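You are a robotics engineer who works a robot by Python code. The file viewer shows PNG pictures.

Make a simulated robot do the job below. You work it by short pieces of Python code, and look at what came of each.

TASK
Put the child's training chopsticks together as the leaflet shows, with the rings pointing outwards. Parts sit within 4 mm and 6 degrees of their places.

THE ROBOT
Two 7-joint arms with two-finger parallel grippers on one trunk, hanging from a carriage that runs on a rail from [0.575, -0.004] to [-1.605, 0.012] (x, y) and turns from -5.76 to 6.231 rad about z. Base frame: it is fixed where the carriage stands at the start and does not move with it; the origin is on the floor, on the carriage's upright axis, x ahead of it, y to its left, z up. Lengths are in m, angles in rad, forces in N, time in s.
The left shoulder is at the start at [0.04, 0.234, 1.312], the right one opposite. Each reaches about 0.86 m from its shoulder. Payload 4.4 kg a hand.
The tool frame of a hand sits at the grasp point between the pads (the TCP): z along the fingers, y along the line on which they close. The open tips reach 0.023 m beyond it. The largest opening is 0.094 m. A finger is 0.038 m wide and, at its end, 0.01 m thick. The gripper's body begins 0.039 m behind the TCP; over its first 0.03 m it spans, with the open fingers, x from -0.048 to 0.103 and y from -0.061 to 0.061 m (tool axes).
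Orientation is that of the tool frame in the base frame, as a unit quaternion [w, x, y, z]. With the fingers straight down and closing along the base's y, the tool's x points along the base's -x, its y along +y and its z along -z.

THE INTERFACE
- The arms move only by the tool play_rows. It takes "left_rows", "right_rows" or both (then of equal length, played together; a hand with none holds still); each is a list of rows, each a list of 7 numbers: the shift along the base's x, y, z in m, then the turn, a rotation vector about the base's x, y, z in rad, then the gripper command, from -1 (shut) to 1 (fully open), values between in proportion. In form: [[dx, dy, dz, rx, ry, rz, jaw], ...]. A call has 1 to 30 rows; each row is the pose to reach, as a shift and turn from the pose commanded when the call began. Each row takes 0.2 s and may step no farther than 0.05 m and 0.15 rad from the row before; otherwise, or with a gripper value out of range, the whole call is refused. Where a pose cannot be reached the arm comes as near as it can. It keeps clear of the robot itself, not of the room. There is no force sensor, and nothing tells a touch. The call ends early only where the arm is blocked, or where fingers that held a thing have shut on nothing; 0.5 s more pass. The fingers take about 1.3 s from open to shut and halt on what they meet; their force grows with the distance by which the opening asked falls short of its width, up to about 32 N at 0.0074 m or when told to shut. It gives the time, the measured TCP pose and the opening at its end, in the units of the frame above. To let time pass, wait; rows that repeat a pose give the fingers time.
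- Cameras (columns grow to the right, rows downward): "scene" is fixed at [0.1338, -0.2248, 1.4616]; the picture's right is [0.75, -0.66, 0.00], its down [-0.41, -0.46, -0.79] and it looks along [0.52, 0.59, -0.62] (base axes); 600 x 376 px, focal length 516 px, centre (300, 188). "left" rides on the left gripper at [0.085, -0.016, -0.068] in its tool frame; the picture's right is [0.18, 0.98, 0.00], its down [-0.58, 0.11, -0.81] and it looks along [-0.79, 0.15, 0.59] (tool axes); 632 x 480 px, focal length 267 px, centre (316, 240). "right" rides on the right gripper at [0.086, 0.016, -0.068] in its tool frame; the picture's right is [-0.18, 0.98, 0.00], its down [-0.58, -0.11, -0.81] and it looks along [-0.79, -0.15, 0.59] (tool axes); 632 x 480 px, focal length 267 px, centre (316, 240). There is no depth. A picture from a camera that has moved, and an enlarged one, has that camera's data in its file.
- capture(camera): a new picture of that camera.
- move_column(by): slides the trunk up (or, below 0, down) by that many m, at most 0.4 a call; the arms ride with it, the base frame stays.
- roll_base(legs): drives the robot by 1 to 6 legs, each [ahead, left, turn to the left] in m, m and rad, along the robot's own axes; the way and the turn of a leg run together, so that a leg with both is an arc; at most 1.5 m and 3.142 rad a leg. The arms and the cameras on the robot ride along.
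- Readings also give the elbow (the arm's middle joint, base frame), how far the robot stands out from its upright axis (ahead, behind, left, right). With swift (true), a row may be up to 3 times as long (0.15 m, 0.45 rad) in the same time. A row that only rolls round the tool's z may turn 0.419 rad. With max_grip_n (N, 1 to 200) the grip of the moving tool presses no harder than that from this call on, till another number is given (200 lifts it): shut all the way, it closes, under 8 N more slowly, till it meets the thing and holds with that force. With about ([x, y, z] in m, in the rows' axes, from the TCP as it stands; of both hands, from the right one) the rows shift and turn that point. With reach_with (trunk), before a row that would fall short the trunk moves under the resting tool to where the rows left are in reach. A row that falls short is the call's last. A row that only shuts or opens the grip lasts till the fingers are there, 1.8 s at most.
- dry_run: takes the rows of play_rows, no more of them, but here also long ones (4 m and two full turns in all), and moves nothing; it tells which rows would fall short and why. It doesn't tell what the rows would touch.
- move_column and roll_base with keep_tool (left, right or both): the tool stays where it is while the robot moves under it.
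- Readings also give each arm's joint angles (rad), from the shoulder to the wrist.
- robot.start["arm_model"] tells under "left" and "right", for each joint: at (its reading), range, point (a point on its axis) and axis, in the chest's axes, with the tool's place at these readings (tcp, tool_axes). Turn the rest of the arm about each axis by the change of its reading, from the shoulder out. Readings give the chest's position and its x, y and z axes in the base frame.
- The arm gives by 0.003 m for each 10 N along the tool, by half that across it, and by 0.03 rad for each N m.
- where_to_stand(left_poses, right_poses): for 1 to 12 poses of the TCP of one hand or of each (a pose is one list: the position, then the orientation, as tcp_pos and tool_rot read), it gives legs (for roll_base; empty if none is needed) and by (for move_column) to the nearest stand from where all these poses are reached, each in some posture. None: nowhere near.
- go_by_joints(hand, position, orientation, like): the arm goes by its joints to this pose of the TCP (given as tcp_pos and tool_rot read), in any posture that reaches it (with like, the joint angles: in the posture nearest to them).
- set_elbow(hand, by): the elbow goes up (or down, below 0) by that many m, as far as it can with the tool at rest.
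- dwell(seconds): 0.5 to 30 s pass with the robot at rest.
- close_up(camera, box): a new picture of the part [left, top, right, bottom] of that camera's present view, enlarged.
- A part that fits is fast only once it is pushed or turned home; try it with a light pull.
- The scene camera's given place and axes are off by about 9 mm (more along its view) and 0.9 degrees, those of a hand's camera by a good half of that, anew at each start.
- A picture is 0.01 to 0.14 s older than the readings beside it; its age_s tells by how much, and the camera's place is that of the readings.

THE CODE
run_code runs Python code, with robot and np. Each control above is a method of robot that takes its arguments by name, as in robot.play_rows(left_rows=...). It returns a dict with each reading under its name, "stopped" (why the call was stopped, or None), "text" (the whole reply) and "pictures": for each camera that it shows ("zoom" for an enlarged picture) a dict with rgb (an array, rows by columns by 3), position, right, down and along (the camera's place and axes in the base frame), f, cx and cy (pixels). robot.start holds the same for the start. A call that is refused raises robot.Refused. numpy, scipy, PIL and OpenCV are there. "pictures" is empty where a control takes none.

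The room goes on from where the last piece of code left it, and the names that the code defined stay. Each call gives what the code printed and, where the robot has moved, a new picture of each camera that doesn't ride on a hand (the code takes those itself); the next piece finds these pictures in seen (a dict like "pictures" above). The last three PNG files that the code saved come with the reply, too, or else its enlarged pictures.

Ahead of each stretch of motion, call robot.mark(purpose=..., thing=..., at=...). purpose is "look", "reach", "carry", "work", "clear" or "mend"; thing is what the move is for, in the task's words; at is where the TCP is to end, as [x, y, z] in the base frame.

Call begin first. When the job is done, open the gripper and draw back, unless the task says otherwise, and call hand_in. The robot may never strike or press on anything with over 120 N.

Request:
begin()

```text
The code runs in /workdir/runs/start0.
time: 0.0
left_tcp_pos: [0.4023, 0.4901, 1.0842]
left_tool_rot: [0.0, 0.0, 1.0, -0.001]
left_opening: 0.094
left_joint angles: [0.175, 1.002, 0.086, 1.943, 1.107, -2.005, 0.295]
left_elbow: [0.108, 0.5533, 1.1228]
right_tcp_pos: [0.5176, 0.015, 1.1177]
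right_tool_rot: [0.0, -0.001, 1.0, 0.0]
right_opening: 0.0938
right_joint angles: [1.096, 0.127, -1.011, 1.576, 1.047, -2.011, 1.192]
right_elbow: [0.3785, -0.2573, 1.1551]
trunk travel left (down, up): [-0.449, 0.321]
robot x, y, heading: [-0.0009, -0.0027, 0.003]
stands out: [0.568, 0.094, 0.63, 0.329]
chest position: [-0.0001, 0.0004, 1.3122]
chest axes: [[1.0, 0.0, 0.0], [0.0, 1.0, 0.0], [0.0, 0.0, 1.0]]
at 0 s; pictures: scene
```

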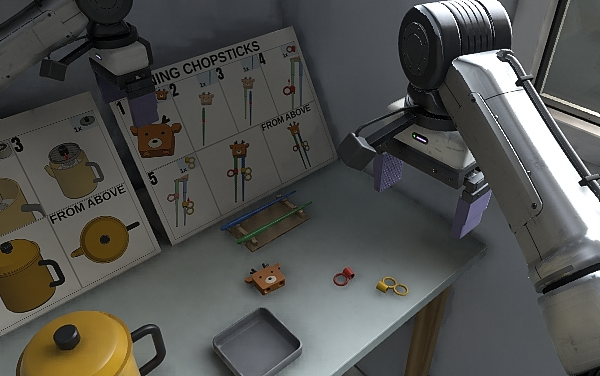

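```python
print(robot.start.keys())
print(robot.start['text'])
print(robot.start['arm_model'])
from PIL import Image
def save(p,name):
    Image.fromarray(p['rgb']).save(name)
r=robot.close_up(camera='scene',box=[100,20,350,250])
print({k:v for k,v in r['pictures']['zoom'].items() if k!='rgb'}, r['pictures']['zoom']['rgb'].shape)
save(r['pictures']['zoom'],'a.png')
r=robot.close_up(camera='scene',box=[200,170,430,315])
save(r['pictures']['zoom'],'b.png')
```

```text
dict_keys(['stopped', 'text', 'time', 'left_tcp_pos', 'left_tool_rot', 'left_opening', 'left_joint angles', 'left_elbow', 'right_tcp_pos', 'right_tool_rot', 'right_opening', 'right_joint angles', 'right_elbow', 'trunk travel left (down, up)', 'robot x, y, heading', 'stands out', 'chest position', 'chest axes', 'pictures', 'arm_model'])
time: 0.0
left_tcp_pos: [0.4023, 0.4901, 1.0842]
left_tool_rot: [0.0, 0.0, 1.0, -0.001]
left_opening: 0.094
left_joint angles: [0.175, 1.002, 0.086, 1.943, 1.107, -2.005, 0.295]
left_elbow: [0.108, 0.5533, 1.1228]
right_tcp_pos: [0.5176, 0.015, 1.1177]
right_tool_rot: [0.0, -0.001, 1.0, 0.0]
right_opening: 0.0938
right_joint angles: [1.096, 0.127, -1.011, 1.576, 1.047, -2.011, 1.192]
right_elbow: [0.3785, -0.2573, 1.1551]
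trunk travel left (down, up): [-0.449, 0.321]
robot x, y, heading: [-0.0009, -0.0027, 0.003]
stands out: [0.568, 0.094, 0.63, 0.329]
chest position: [-0.0001, 0.0004, 1.3122]
chest axes: [[1.0, 0.0, 0.0], [0.0, 1.0, 0.0], [0.0, 0.0, 1.0]]
{'left': {'at': [0.17541, 1.0013, 0.08465, 1.94308, 1.10741, -2.00503, 0.29566], 'range': [[-1.15192, 2.96706], [-0.40143, 2.56563], [-2.56563, 2.56563], [0.03491, 2.51327], [-2.86234, 2.86234], [-2.00713, 2.00713], [-3.00197, 3.00197]], 'point': [[0.04, 0.1614, 0.0], [0.04, 0.2343, 0.0], [0.0506, 0.329, -0.0596], [0.1055, 0.5512, -0.1912], [0.2097, 0.5487, -0.1601], [0.4019, 0.4903, -0.0671], [0.4018, 0.4903, -0.1221]], 'axis': [[0.0, -1.0, 0.0], [0.9847, 0.0, 0.1744], [-0.0941, -0.8421, 0.531], [0.2297, -0.5373, -0.8115], [-0.8682, 0.2638, -0.4203], [-0.2909, -0.9568, 0.0003], [0.0006, 0.0002, 1.0]], 'slides': [False, False, False, False, False, False, False], 'tcp': [0.4018, 0.4903, -0.2291], 'tool_axes': [[-1.0, -0.0005, 0.0006], [-0.0005, 1.0, -0.0002], [-0.0006, -0.0002, -1.0]]}, 'right': {'at': [1.09572, 0.12741, -1.01072, 1.57533, 1.0472, -2.0101, 1.19119], 'range': [[-1.15192, 2.96706], [-0.40143, 2.56563], [-2.56563, 2.56563], [0.03491, 2.51327], [-2.86234, 2.86234], [-2.00713, 2.00713], [-3.00197, 3.00197]], 'point': [[0.04, -0.1614, 0.0], [0.04, -0.2344, 0.0], [0.1391, -0.2486, -0.051], [0.3809, -0.2557, -0.1566], [0.4434, -0.1719, -0.1265], [0.5175, 0.0142, -0.0323], [0.5176, 0.0142, -0.0873]], 'axis': [[0.0, -1.0, 0.0], [-0.4574, 0.0, -0.8893], [0.8821, -0.127, -0.4537], [0.3275, -0.527, 0.7842], [0.3347, 0.8409, 0.4253], [0.9289, -0.3703, 0.0009], [0.0009, -0.0003, -1.0]], 'slides': [False, False, False, False, False, False, False], 'tcp': [0.5177, 0.0142, -0.1943], 'tool_axes': [[-1.0, -0.0003, -0.0009], [-0.0003, 1.0, -0.0003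], [0.0009, -0.0003, -1.0]]}}
{'position': array([ 0.1338, -0.2248,  1.4616]), 'right': array([ 0.7481, -0.6636,  0.    ]), 'down': array([-0.4082, -0.4601, -0.7884]), 'along': array([ 0.5232,  0.5898, -0.6151]), 'f': 844.4, 'cx': 422.6, 'cy': 274.6, 'age_s': 0.11} (376, 600, 3)
at 0 s; pictures: a.png, b.png
```

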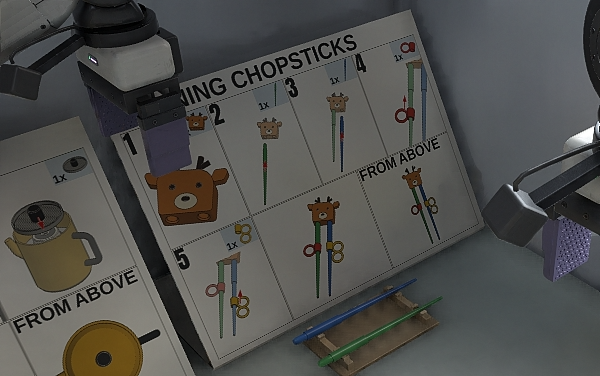

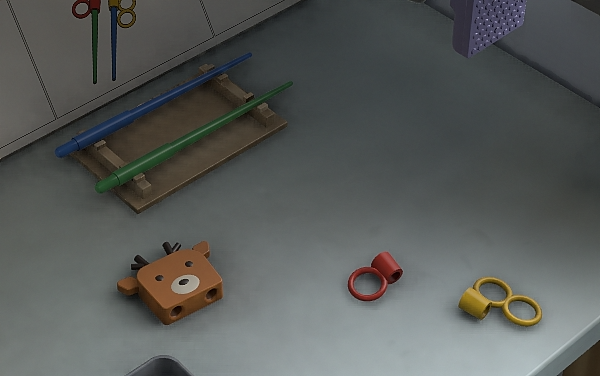

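```python
def zoom(cam,box,name=None,scale=1):
    r=robot.close_up(camera=cam,box=box)
    p=r['pictures']['zoom']
    if name:
        im=Image.fromarray(p['rgb'])
        if scale!=1: im=im.resize((int(im.width*scale),int(im.height*scale)),Image.LANCZOS)
        im.save(name)
    return p
zoom('scene',[160,60,280,150],'a.png',2)
zoom('scene',[235,30,335,130],'b.png',2)
zoom('scene',[130,150,240,240],'c.png',2)
```

```text
at 0 s; pictures: a.png, b.png, c.png
```

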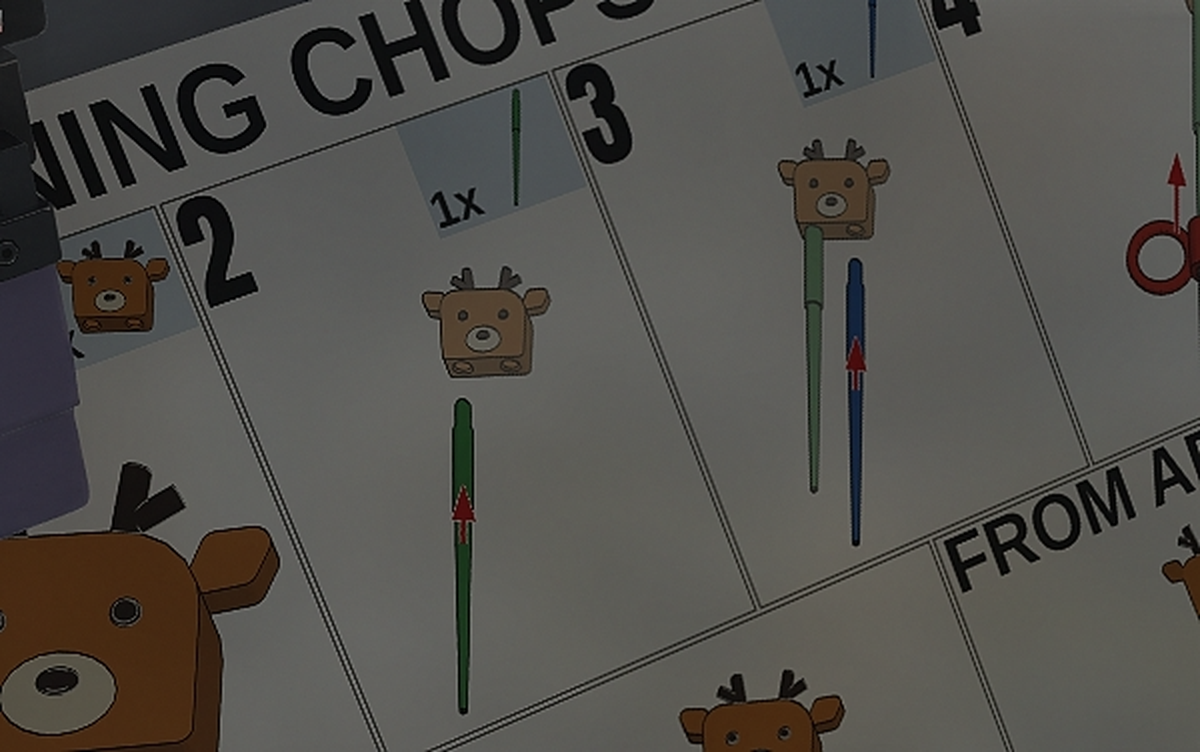

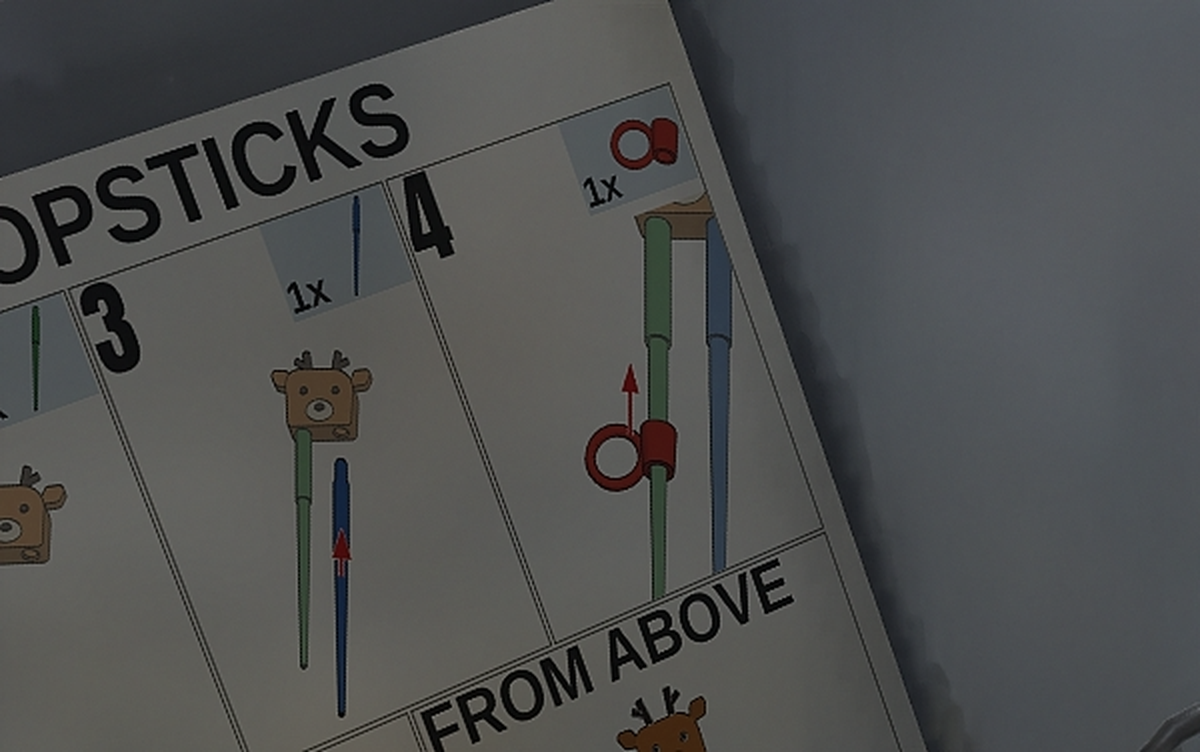

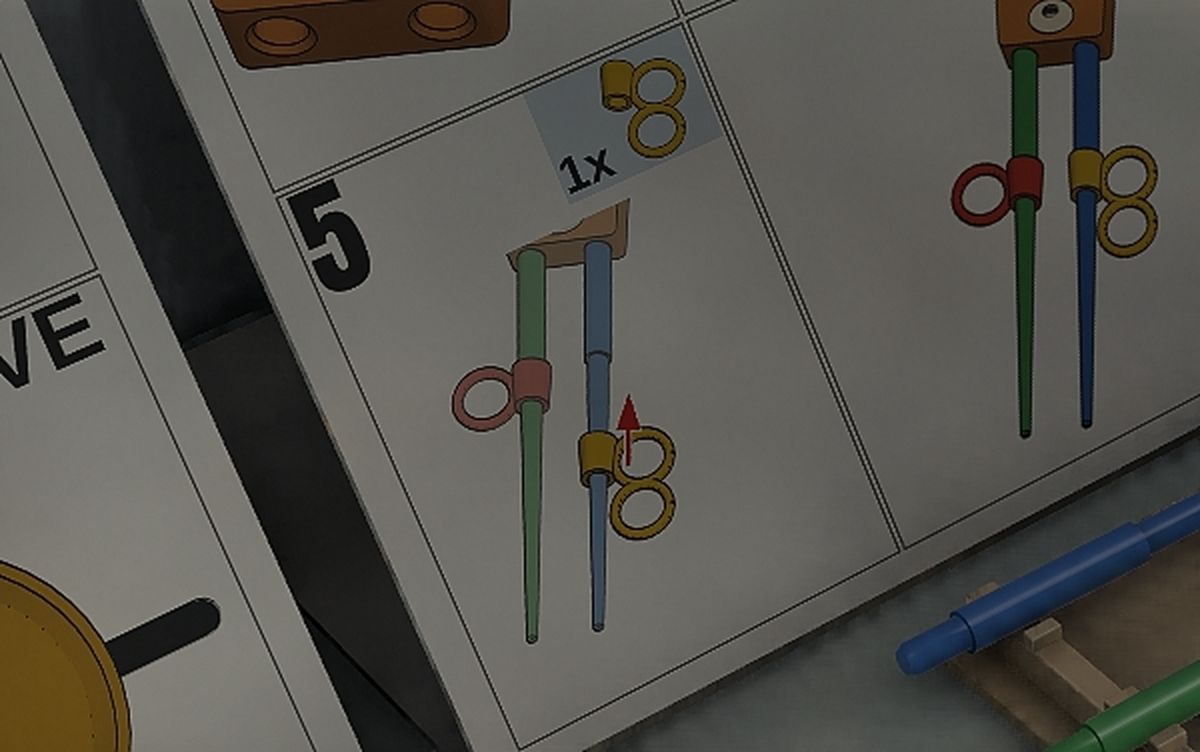

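```python
zoom('scene',[200,135,290,210],'a.png',2)
zoom('scene',[255,110,345,175],'b.png',2)
zoom('scene',[110,100,210,165],'c.png',2)
```

```text
at 0 s; pictures: a.png, b.png, c.png
```

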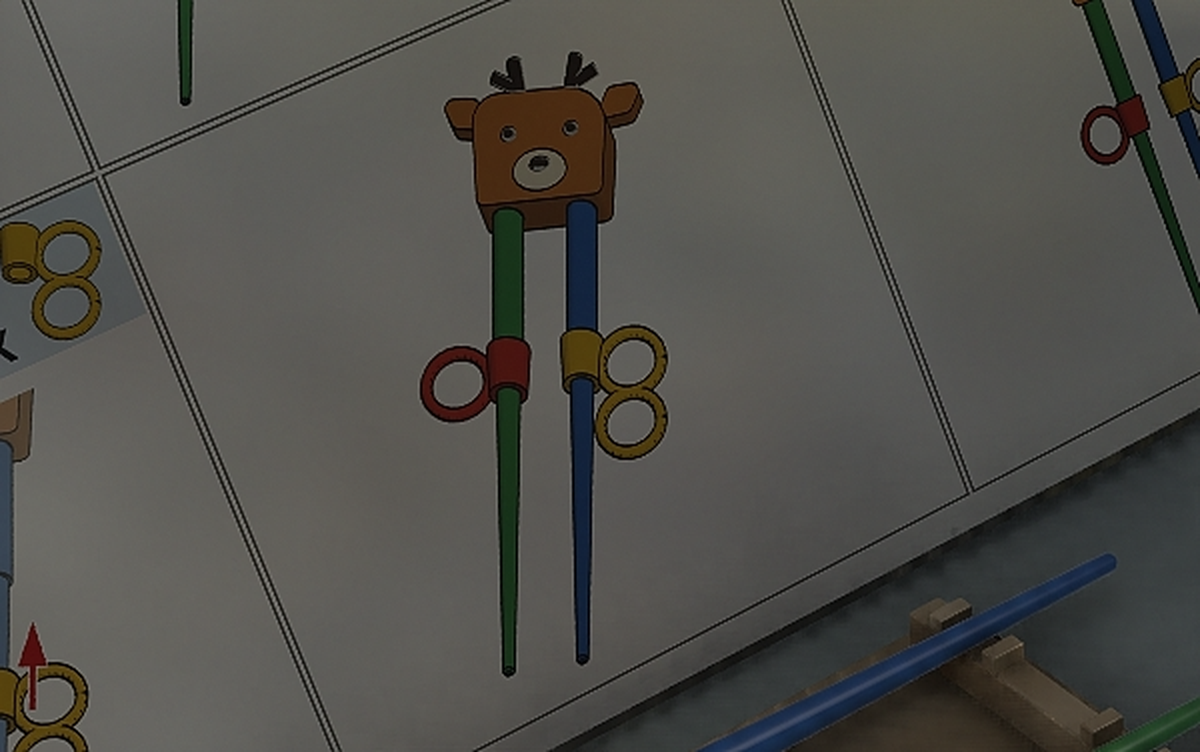

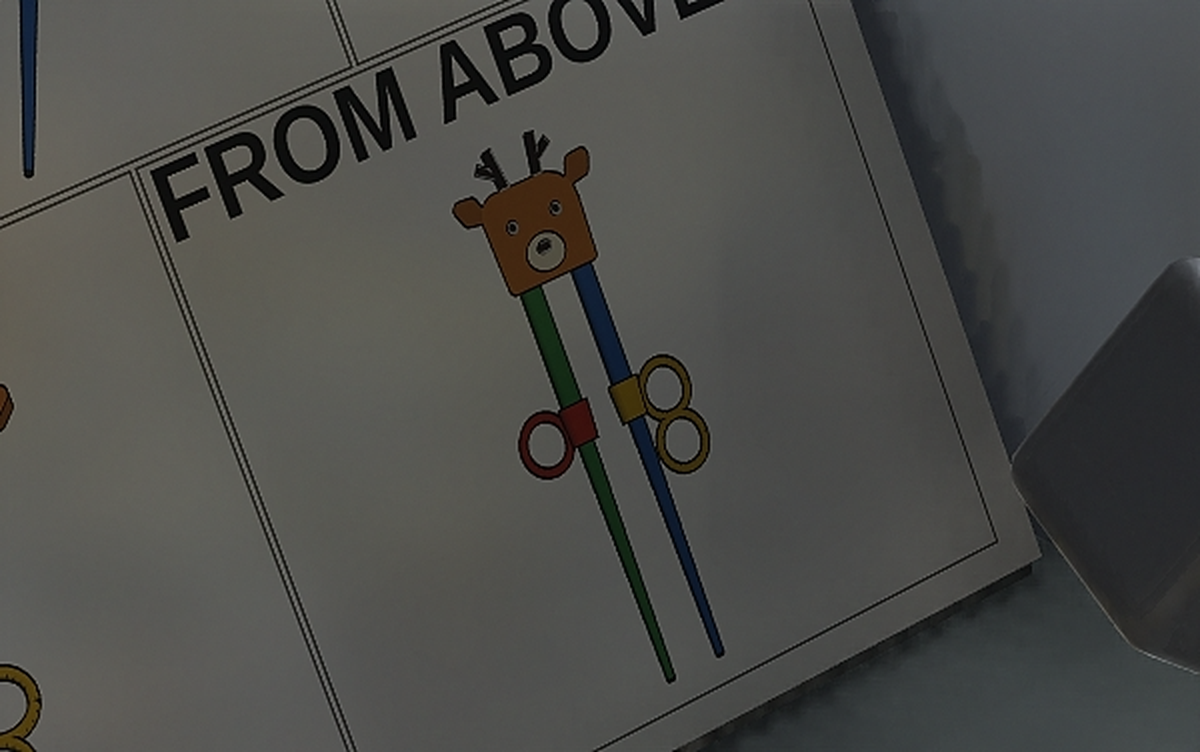

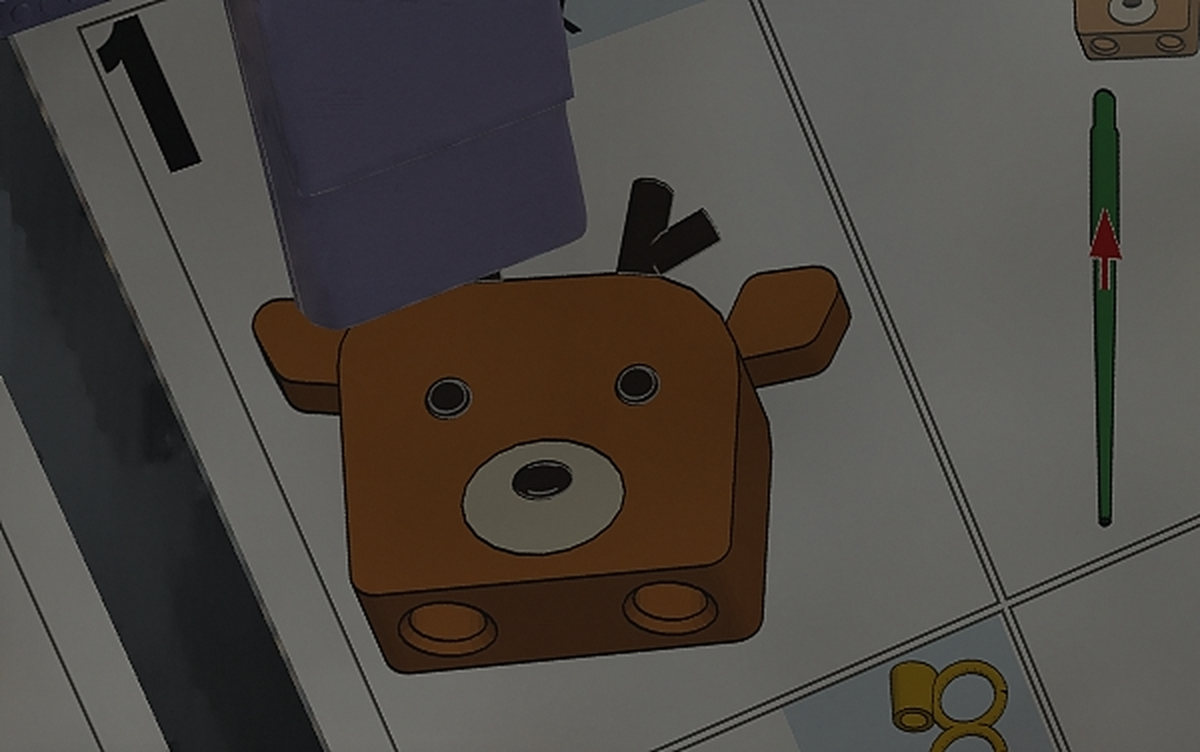

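```python
Z={}
Z['deer']=zoom('scene',[235,255,295,300],'a.png',2)
Z['rings']=zoom('scene',[325,255,415,305],'b.png',2)
Z['sticks']=zoom('scene',[212,182,322,255],'c.png',2)
for k,p in Z.items(): print(k,p['f'],p['cx'],p['cy'],p['rgb'].shape)
```

```text
deer 4315.9 592.4 -559.8 (376, 600, 3)
rings 3443.5 -166.7 -425.3 (376, 600, 3)
sticks 2660.5 470.0 30.9 (376, 600, 3)
at 0 s; pictures: a.png, b.png, c.png
```

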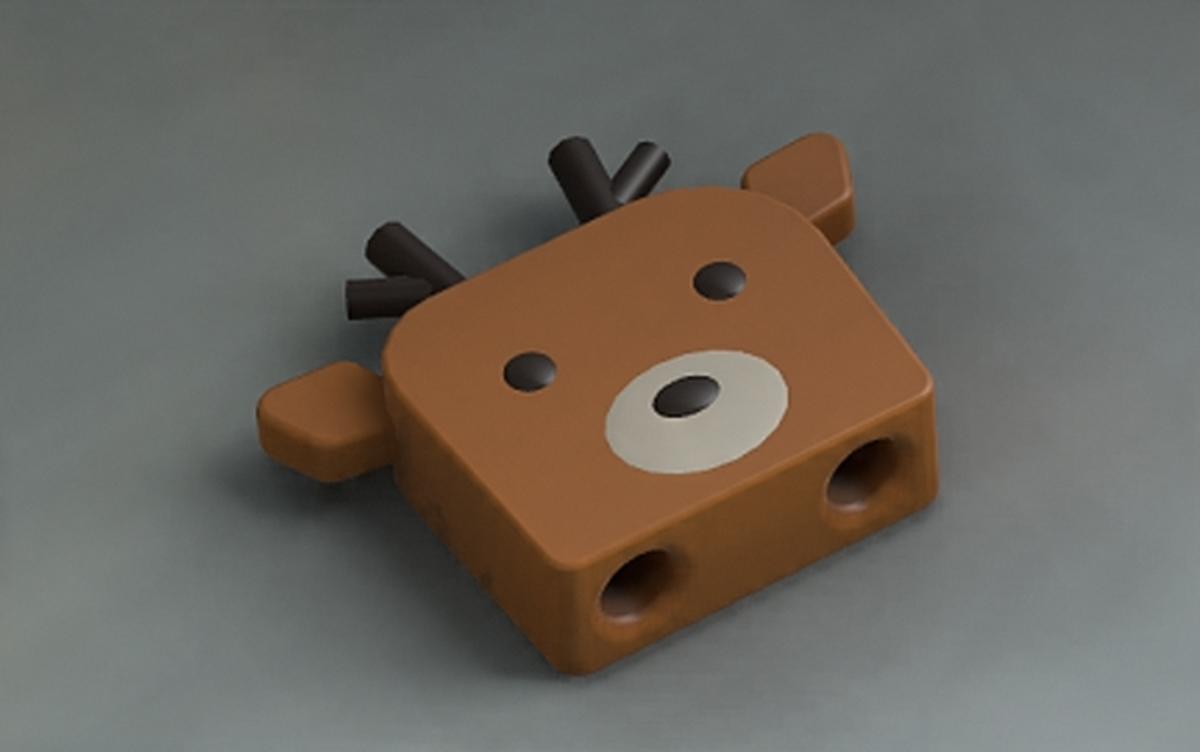

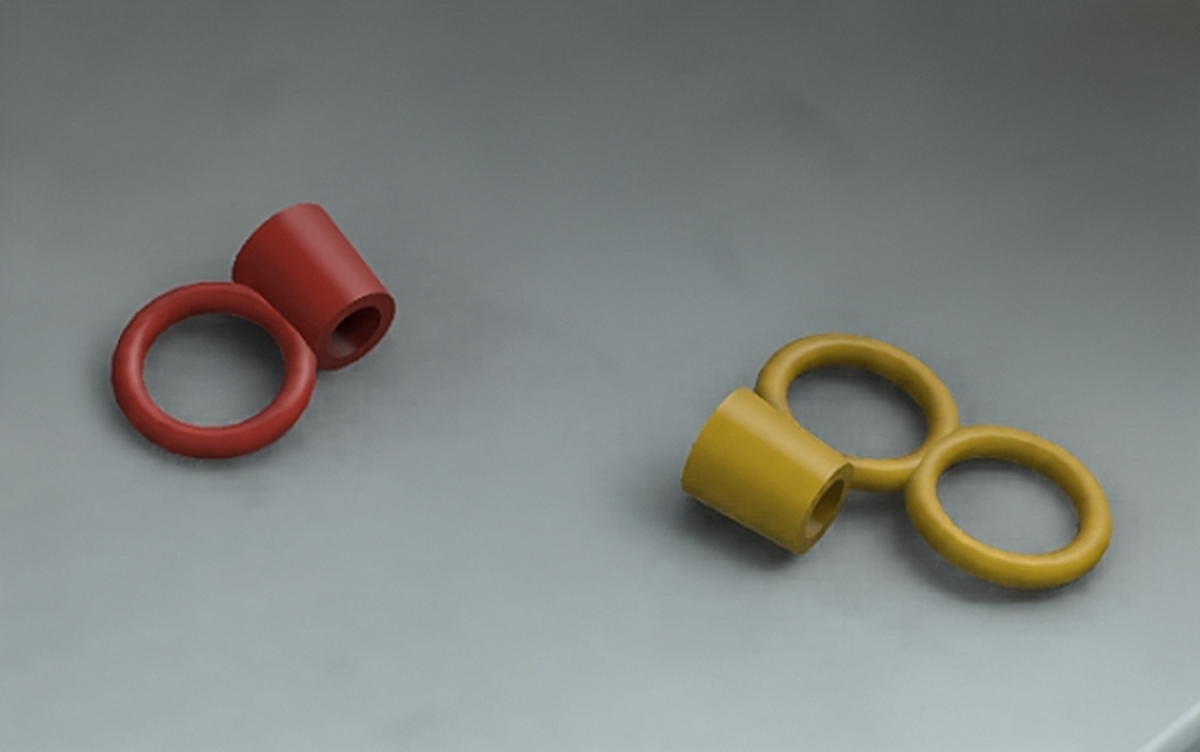

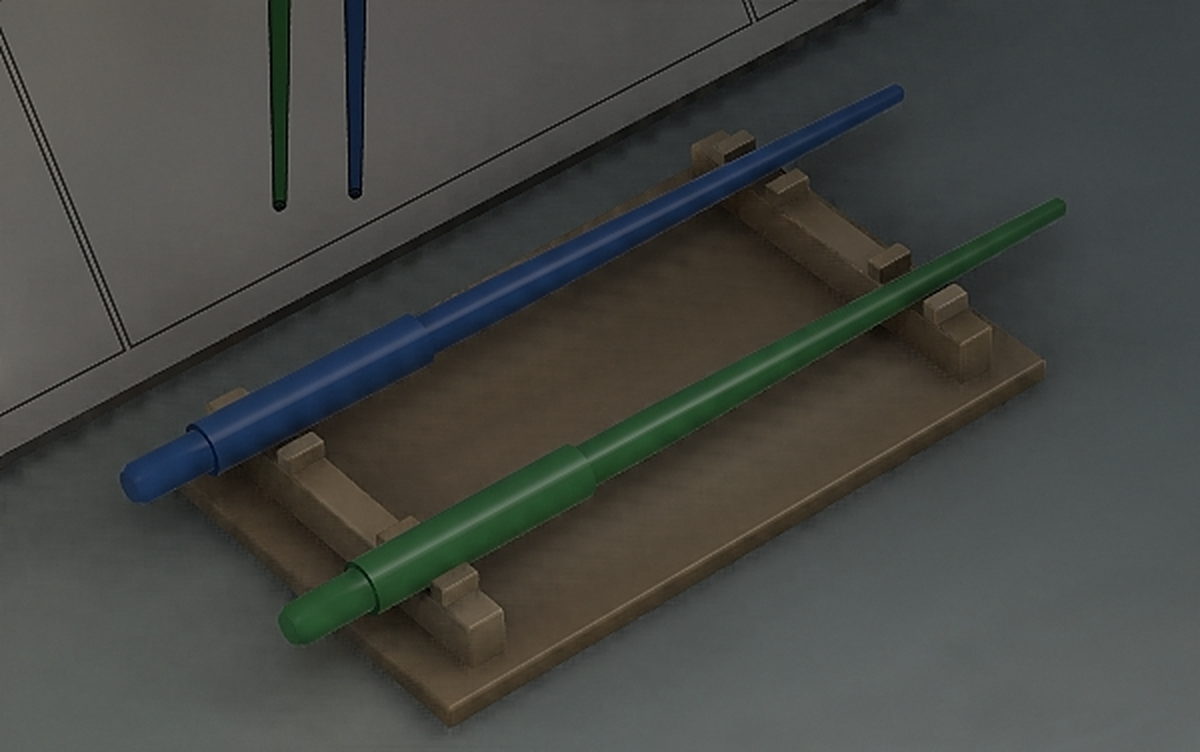

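```python
def cap(cam,name=None,scale=1):
    r=robot.capture(camera=cam)
    p=r['pictures'][cam]
    if name:
        im=Image.fromarray(p['rgb'])
        if scale!=1: im=im.resize((int(im.width*scale),int(im.height*scale)),Image.LANCZOS)
        im.save(name)
    return p
L0=cap('left','a.png',2);R0=cap('right','b.png',2);S0=cap('scene','c.png',2)
for p in (L0,R0,S0): print({k:v for k,v in p.items() if k!='rgb'})
```

```text
{'position': array([0.317 , 0.4742, 1.1518]), 'right': array([-1.838e-01,  9.830e-01,  5.000e-04]), 'down': array([0.5823, 0.1084, 0.8057]), 'along': array([ 0.7919,  0.1484, -0.5924]), 'f': 266.6, 'cx': 316.0, 'cy': 240.0, 'age_s': 0.122}
{'position': array([0.4318, 0.0314, 1.1878]), 'right': array([1.838e-01, 9.830e-01, 5.000e-04]), 'down': array([ 0.5813, -0.109 ,  0.8063]), 'along': array([ 0.7927, -0.1479, -0.5915]), 'f': 266.6, 'cx': 316.0, 'cy': 240.0, 'age_s': 0.119}
{'position': array([ 0.1338, -0.2248,  1.4616]), 'right': array([ 0.7481, -0.6636,  0.    ]), 'down': array([-0.4082, -0.4601, -0.7884]), 'along': array([ 0.5232,  0.5898, -0.6151]), 'f': 516.5, 'cx': 300.0, 'cy': 188.0, 'age_s': 0.11}
at 0 s; pictures: a.png, b.png, c.png
```

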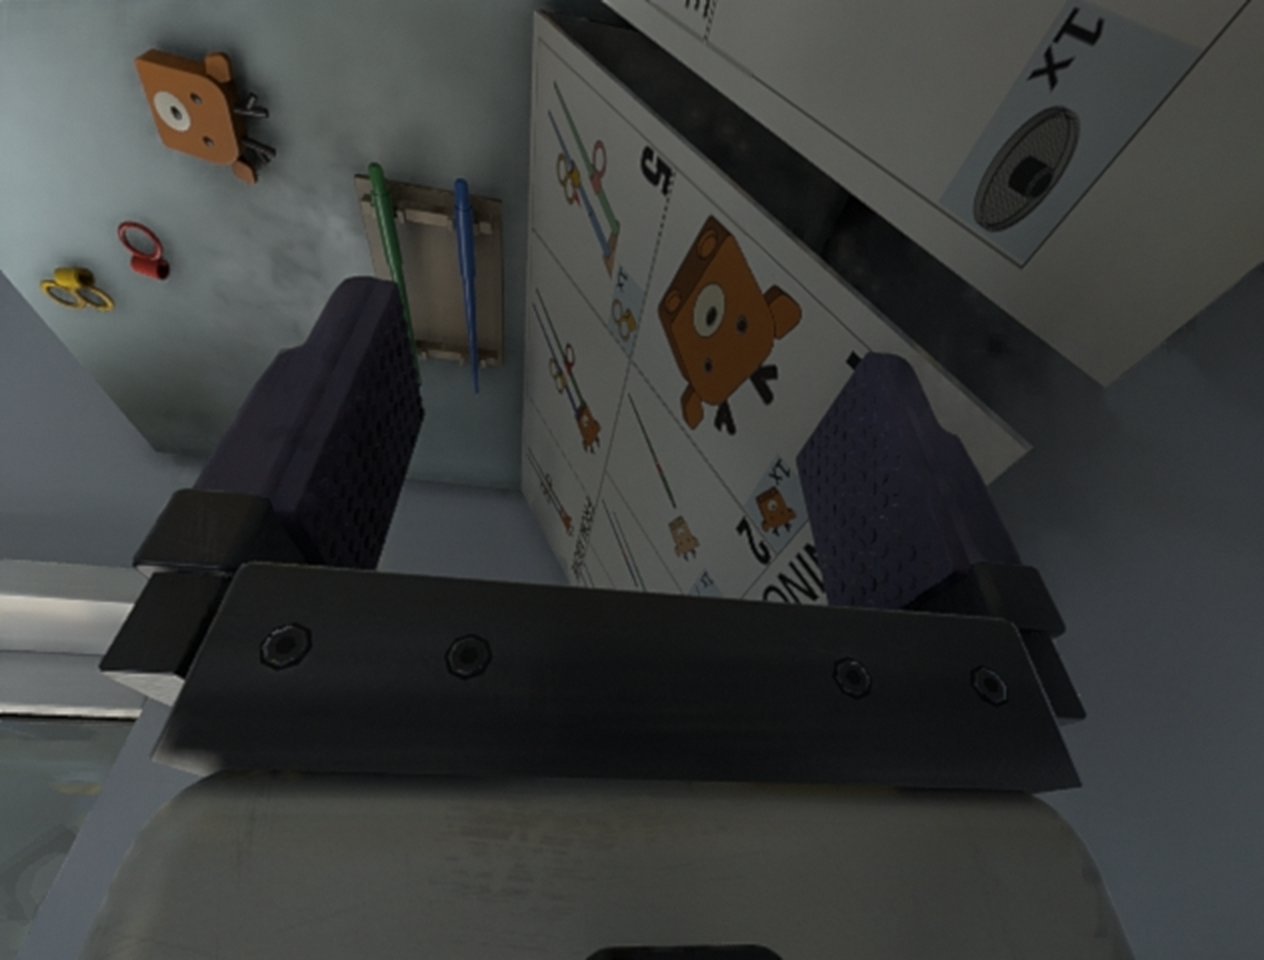

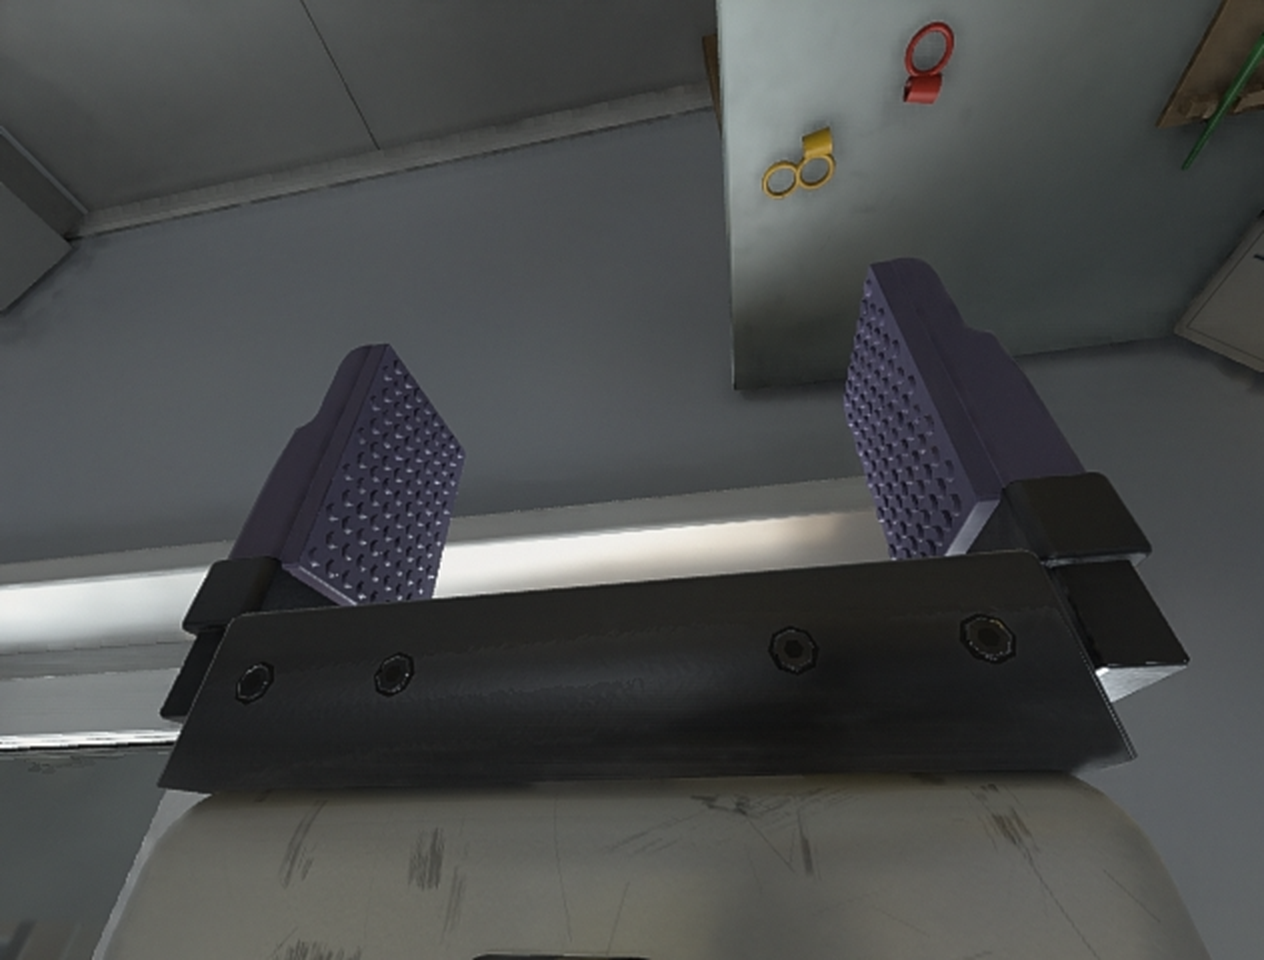

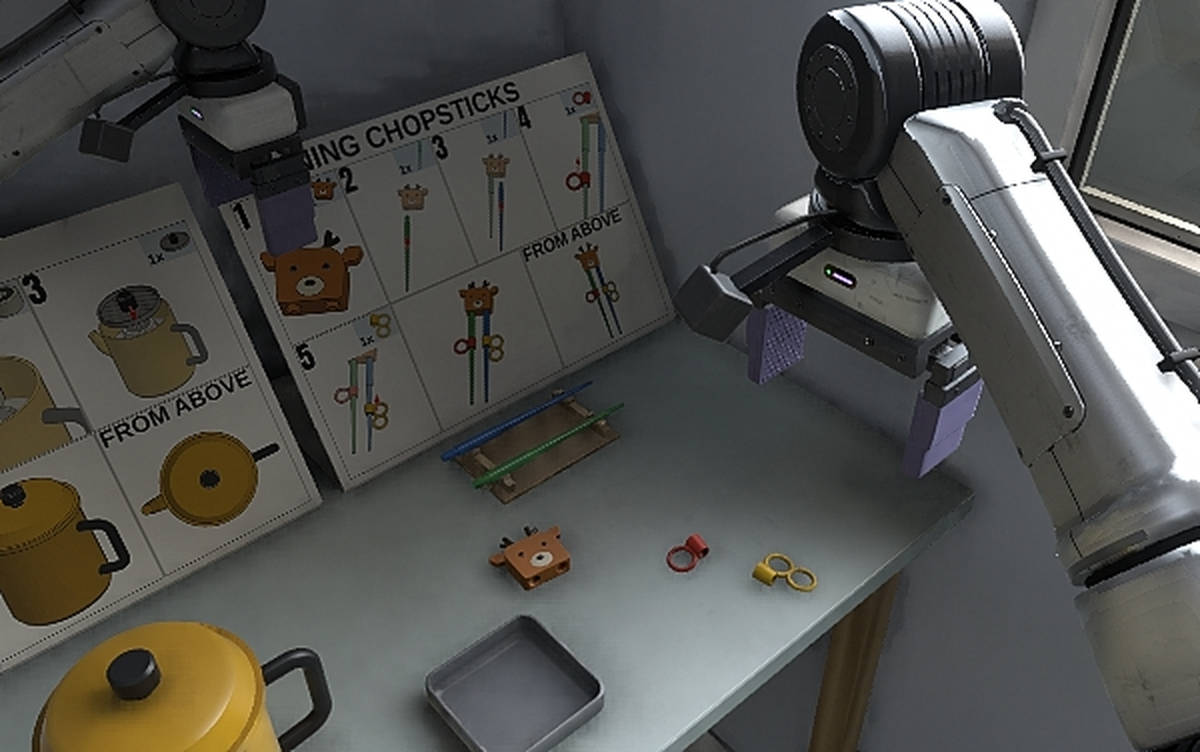

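```python
Z['Ldeer']=zoom('left',[55,15,155,100],'a.png',2)
Z['Lsticks']=zoom('left',[150,70,290,205],'b.png',2)
Z['Rrings']=zoom('right',[370,0,495,105],'c.png',2)
for k,p in Z.items(): print(k,p['f'],p['cx'],p['cy'],p['rgb'].shape)
```

```text
deer 4315.9 592.4 -559.8 (376, 600, 3)
rings 3443.5 -166.7 -425.3 (376, 600, 3)
sticks 2660.5 470.0 30.9 (376, 600, 3)
Ldeer 1505.7 1507.5 1270.6 (480, 632, 3)
Lsticks 948.0 657.3 604.4 (480, 632, 3)
Rrings 1218.9 -216.6 1097.1 (480, 632, 3)
at 0 s; pictures: a.png, b.png, c.png
```

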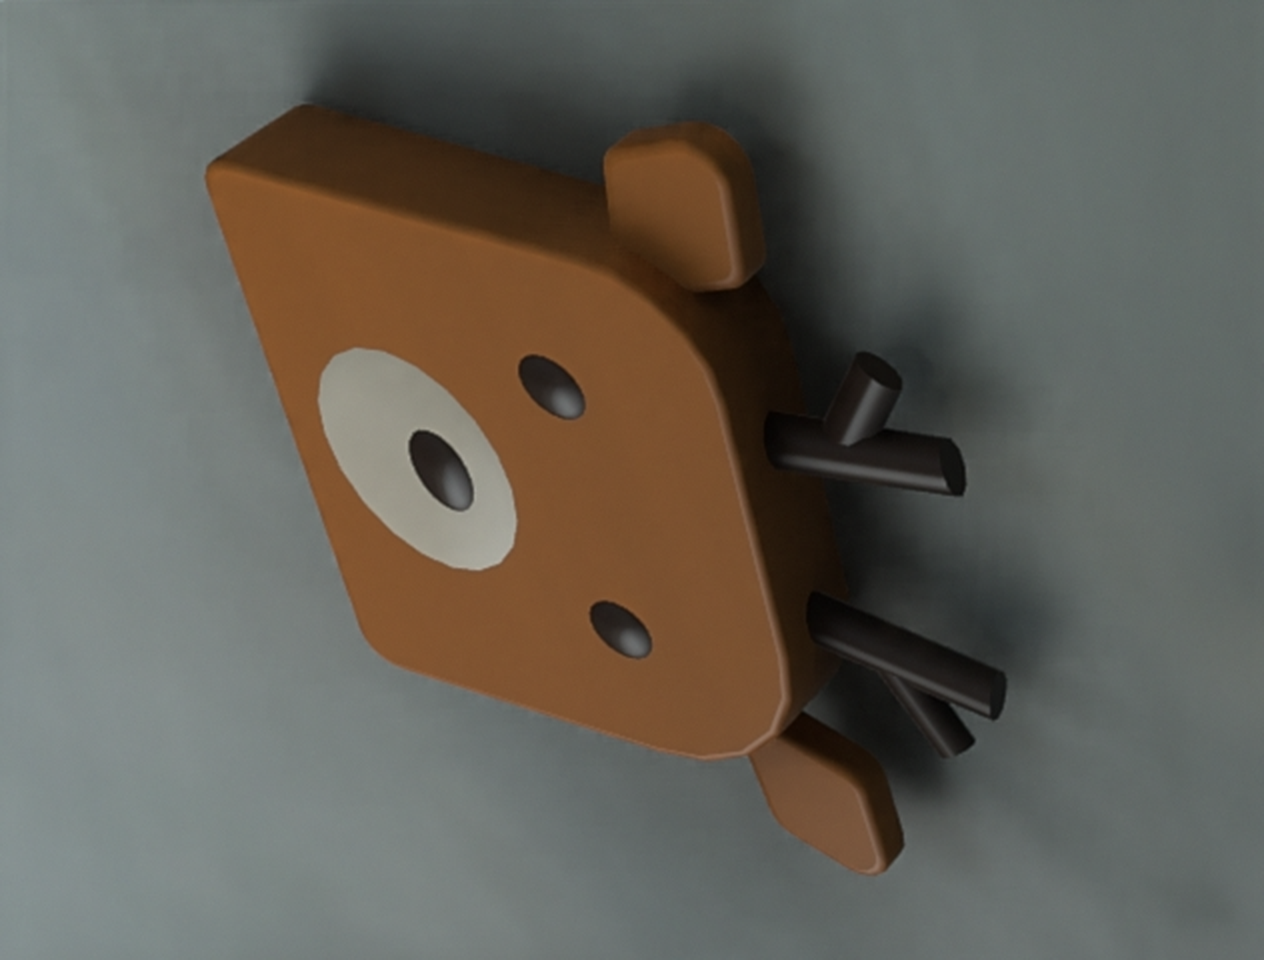

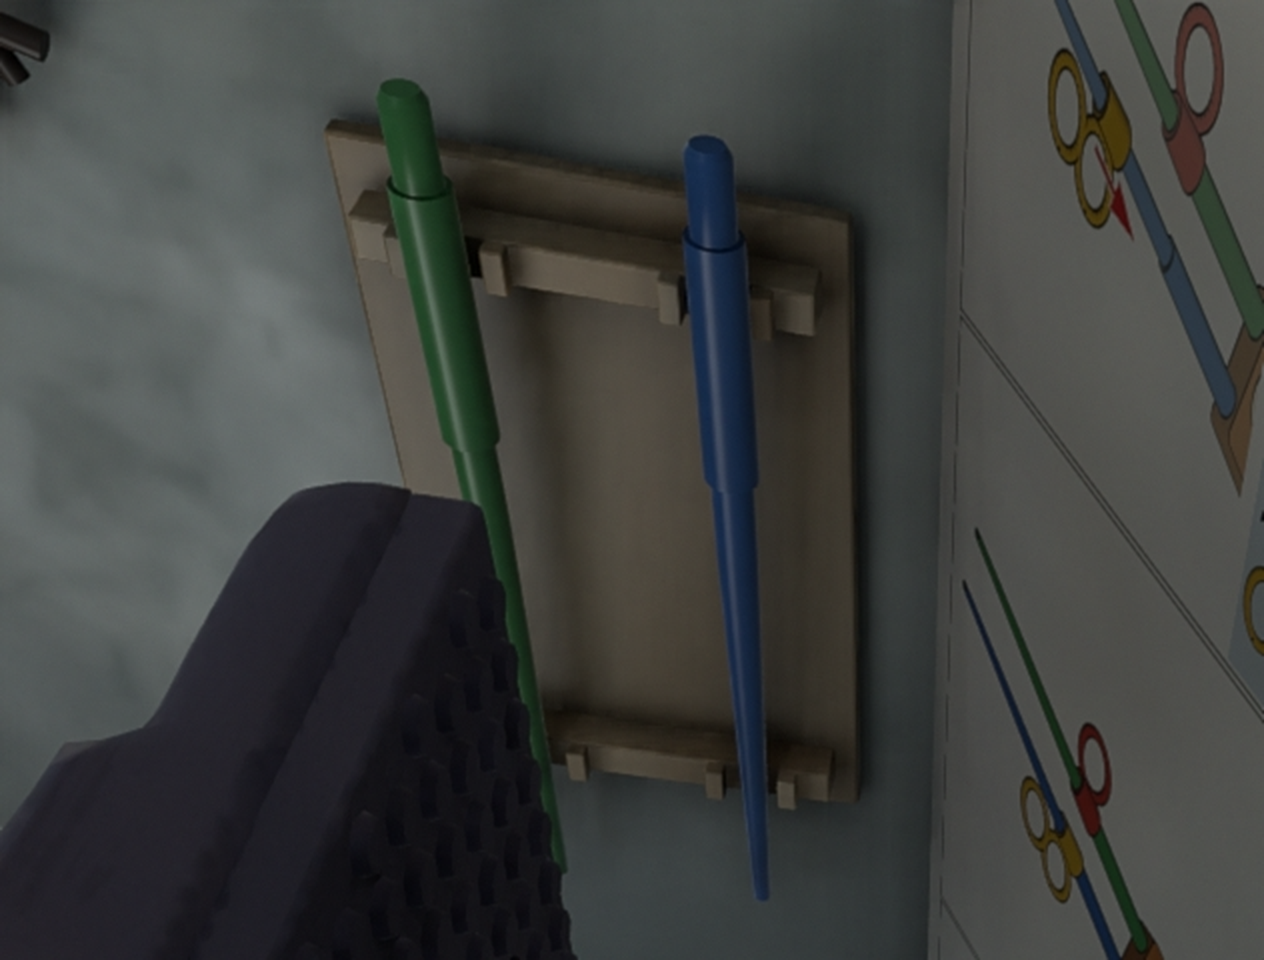

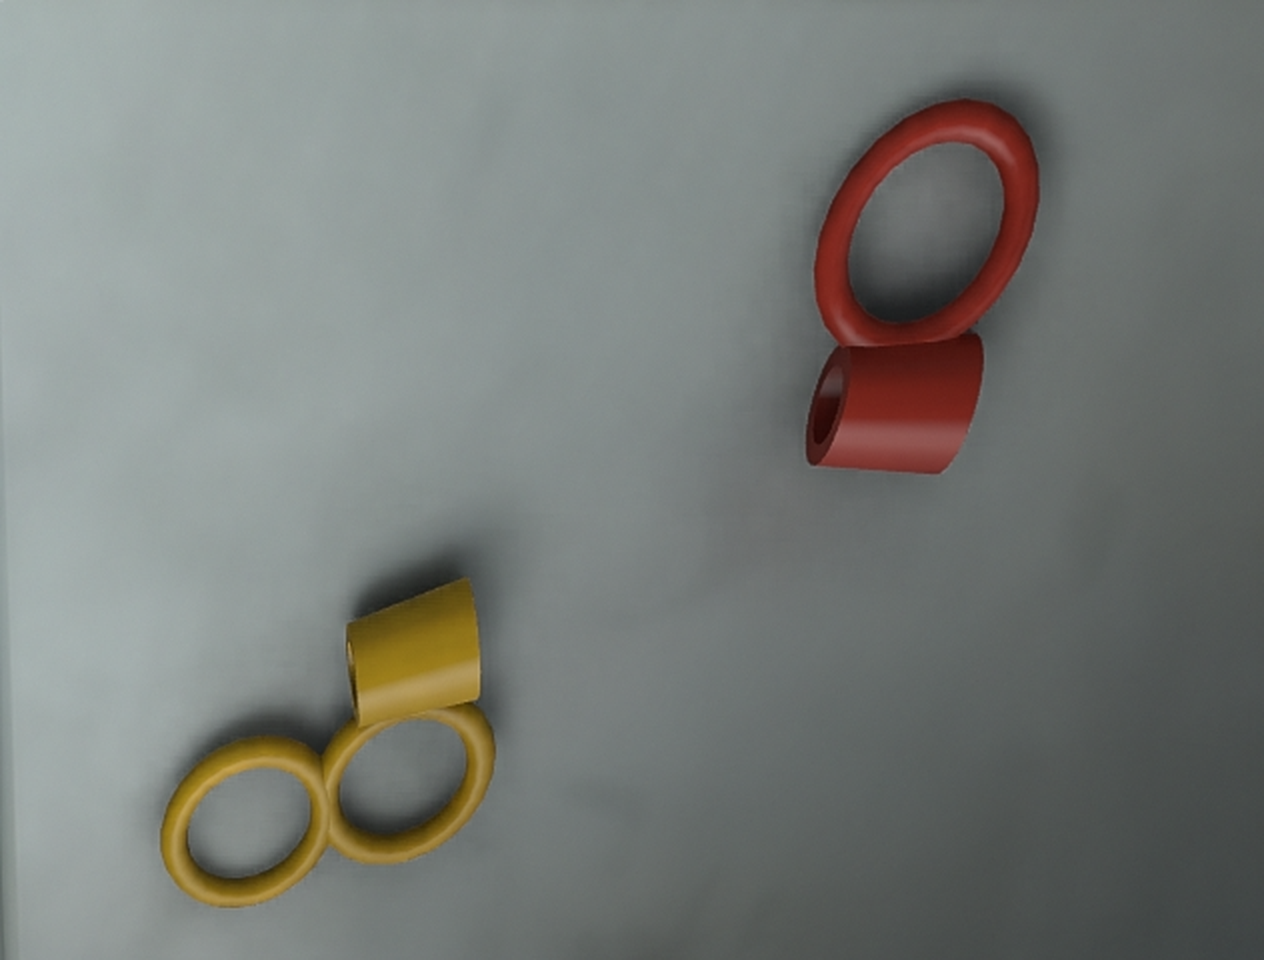

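```python
Z['Lrings']=zoom('left',[5,95,110,175],'a.png',2)
Z['Rsticks']=zoom('right',[525,0,632,100],'b.png',2)
```

```text
at 0 s; pictures: a.png, b.png
```

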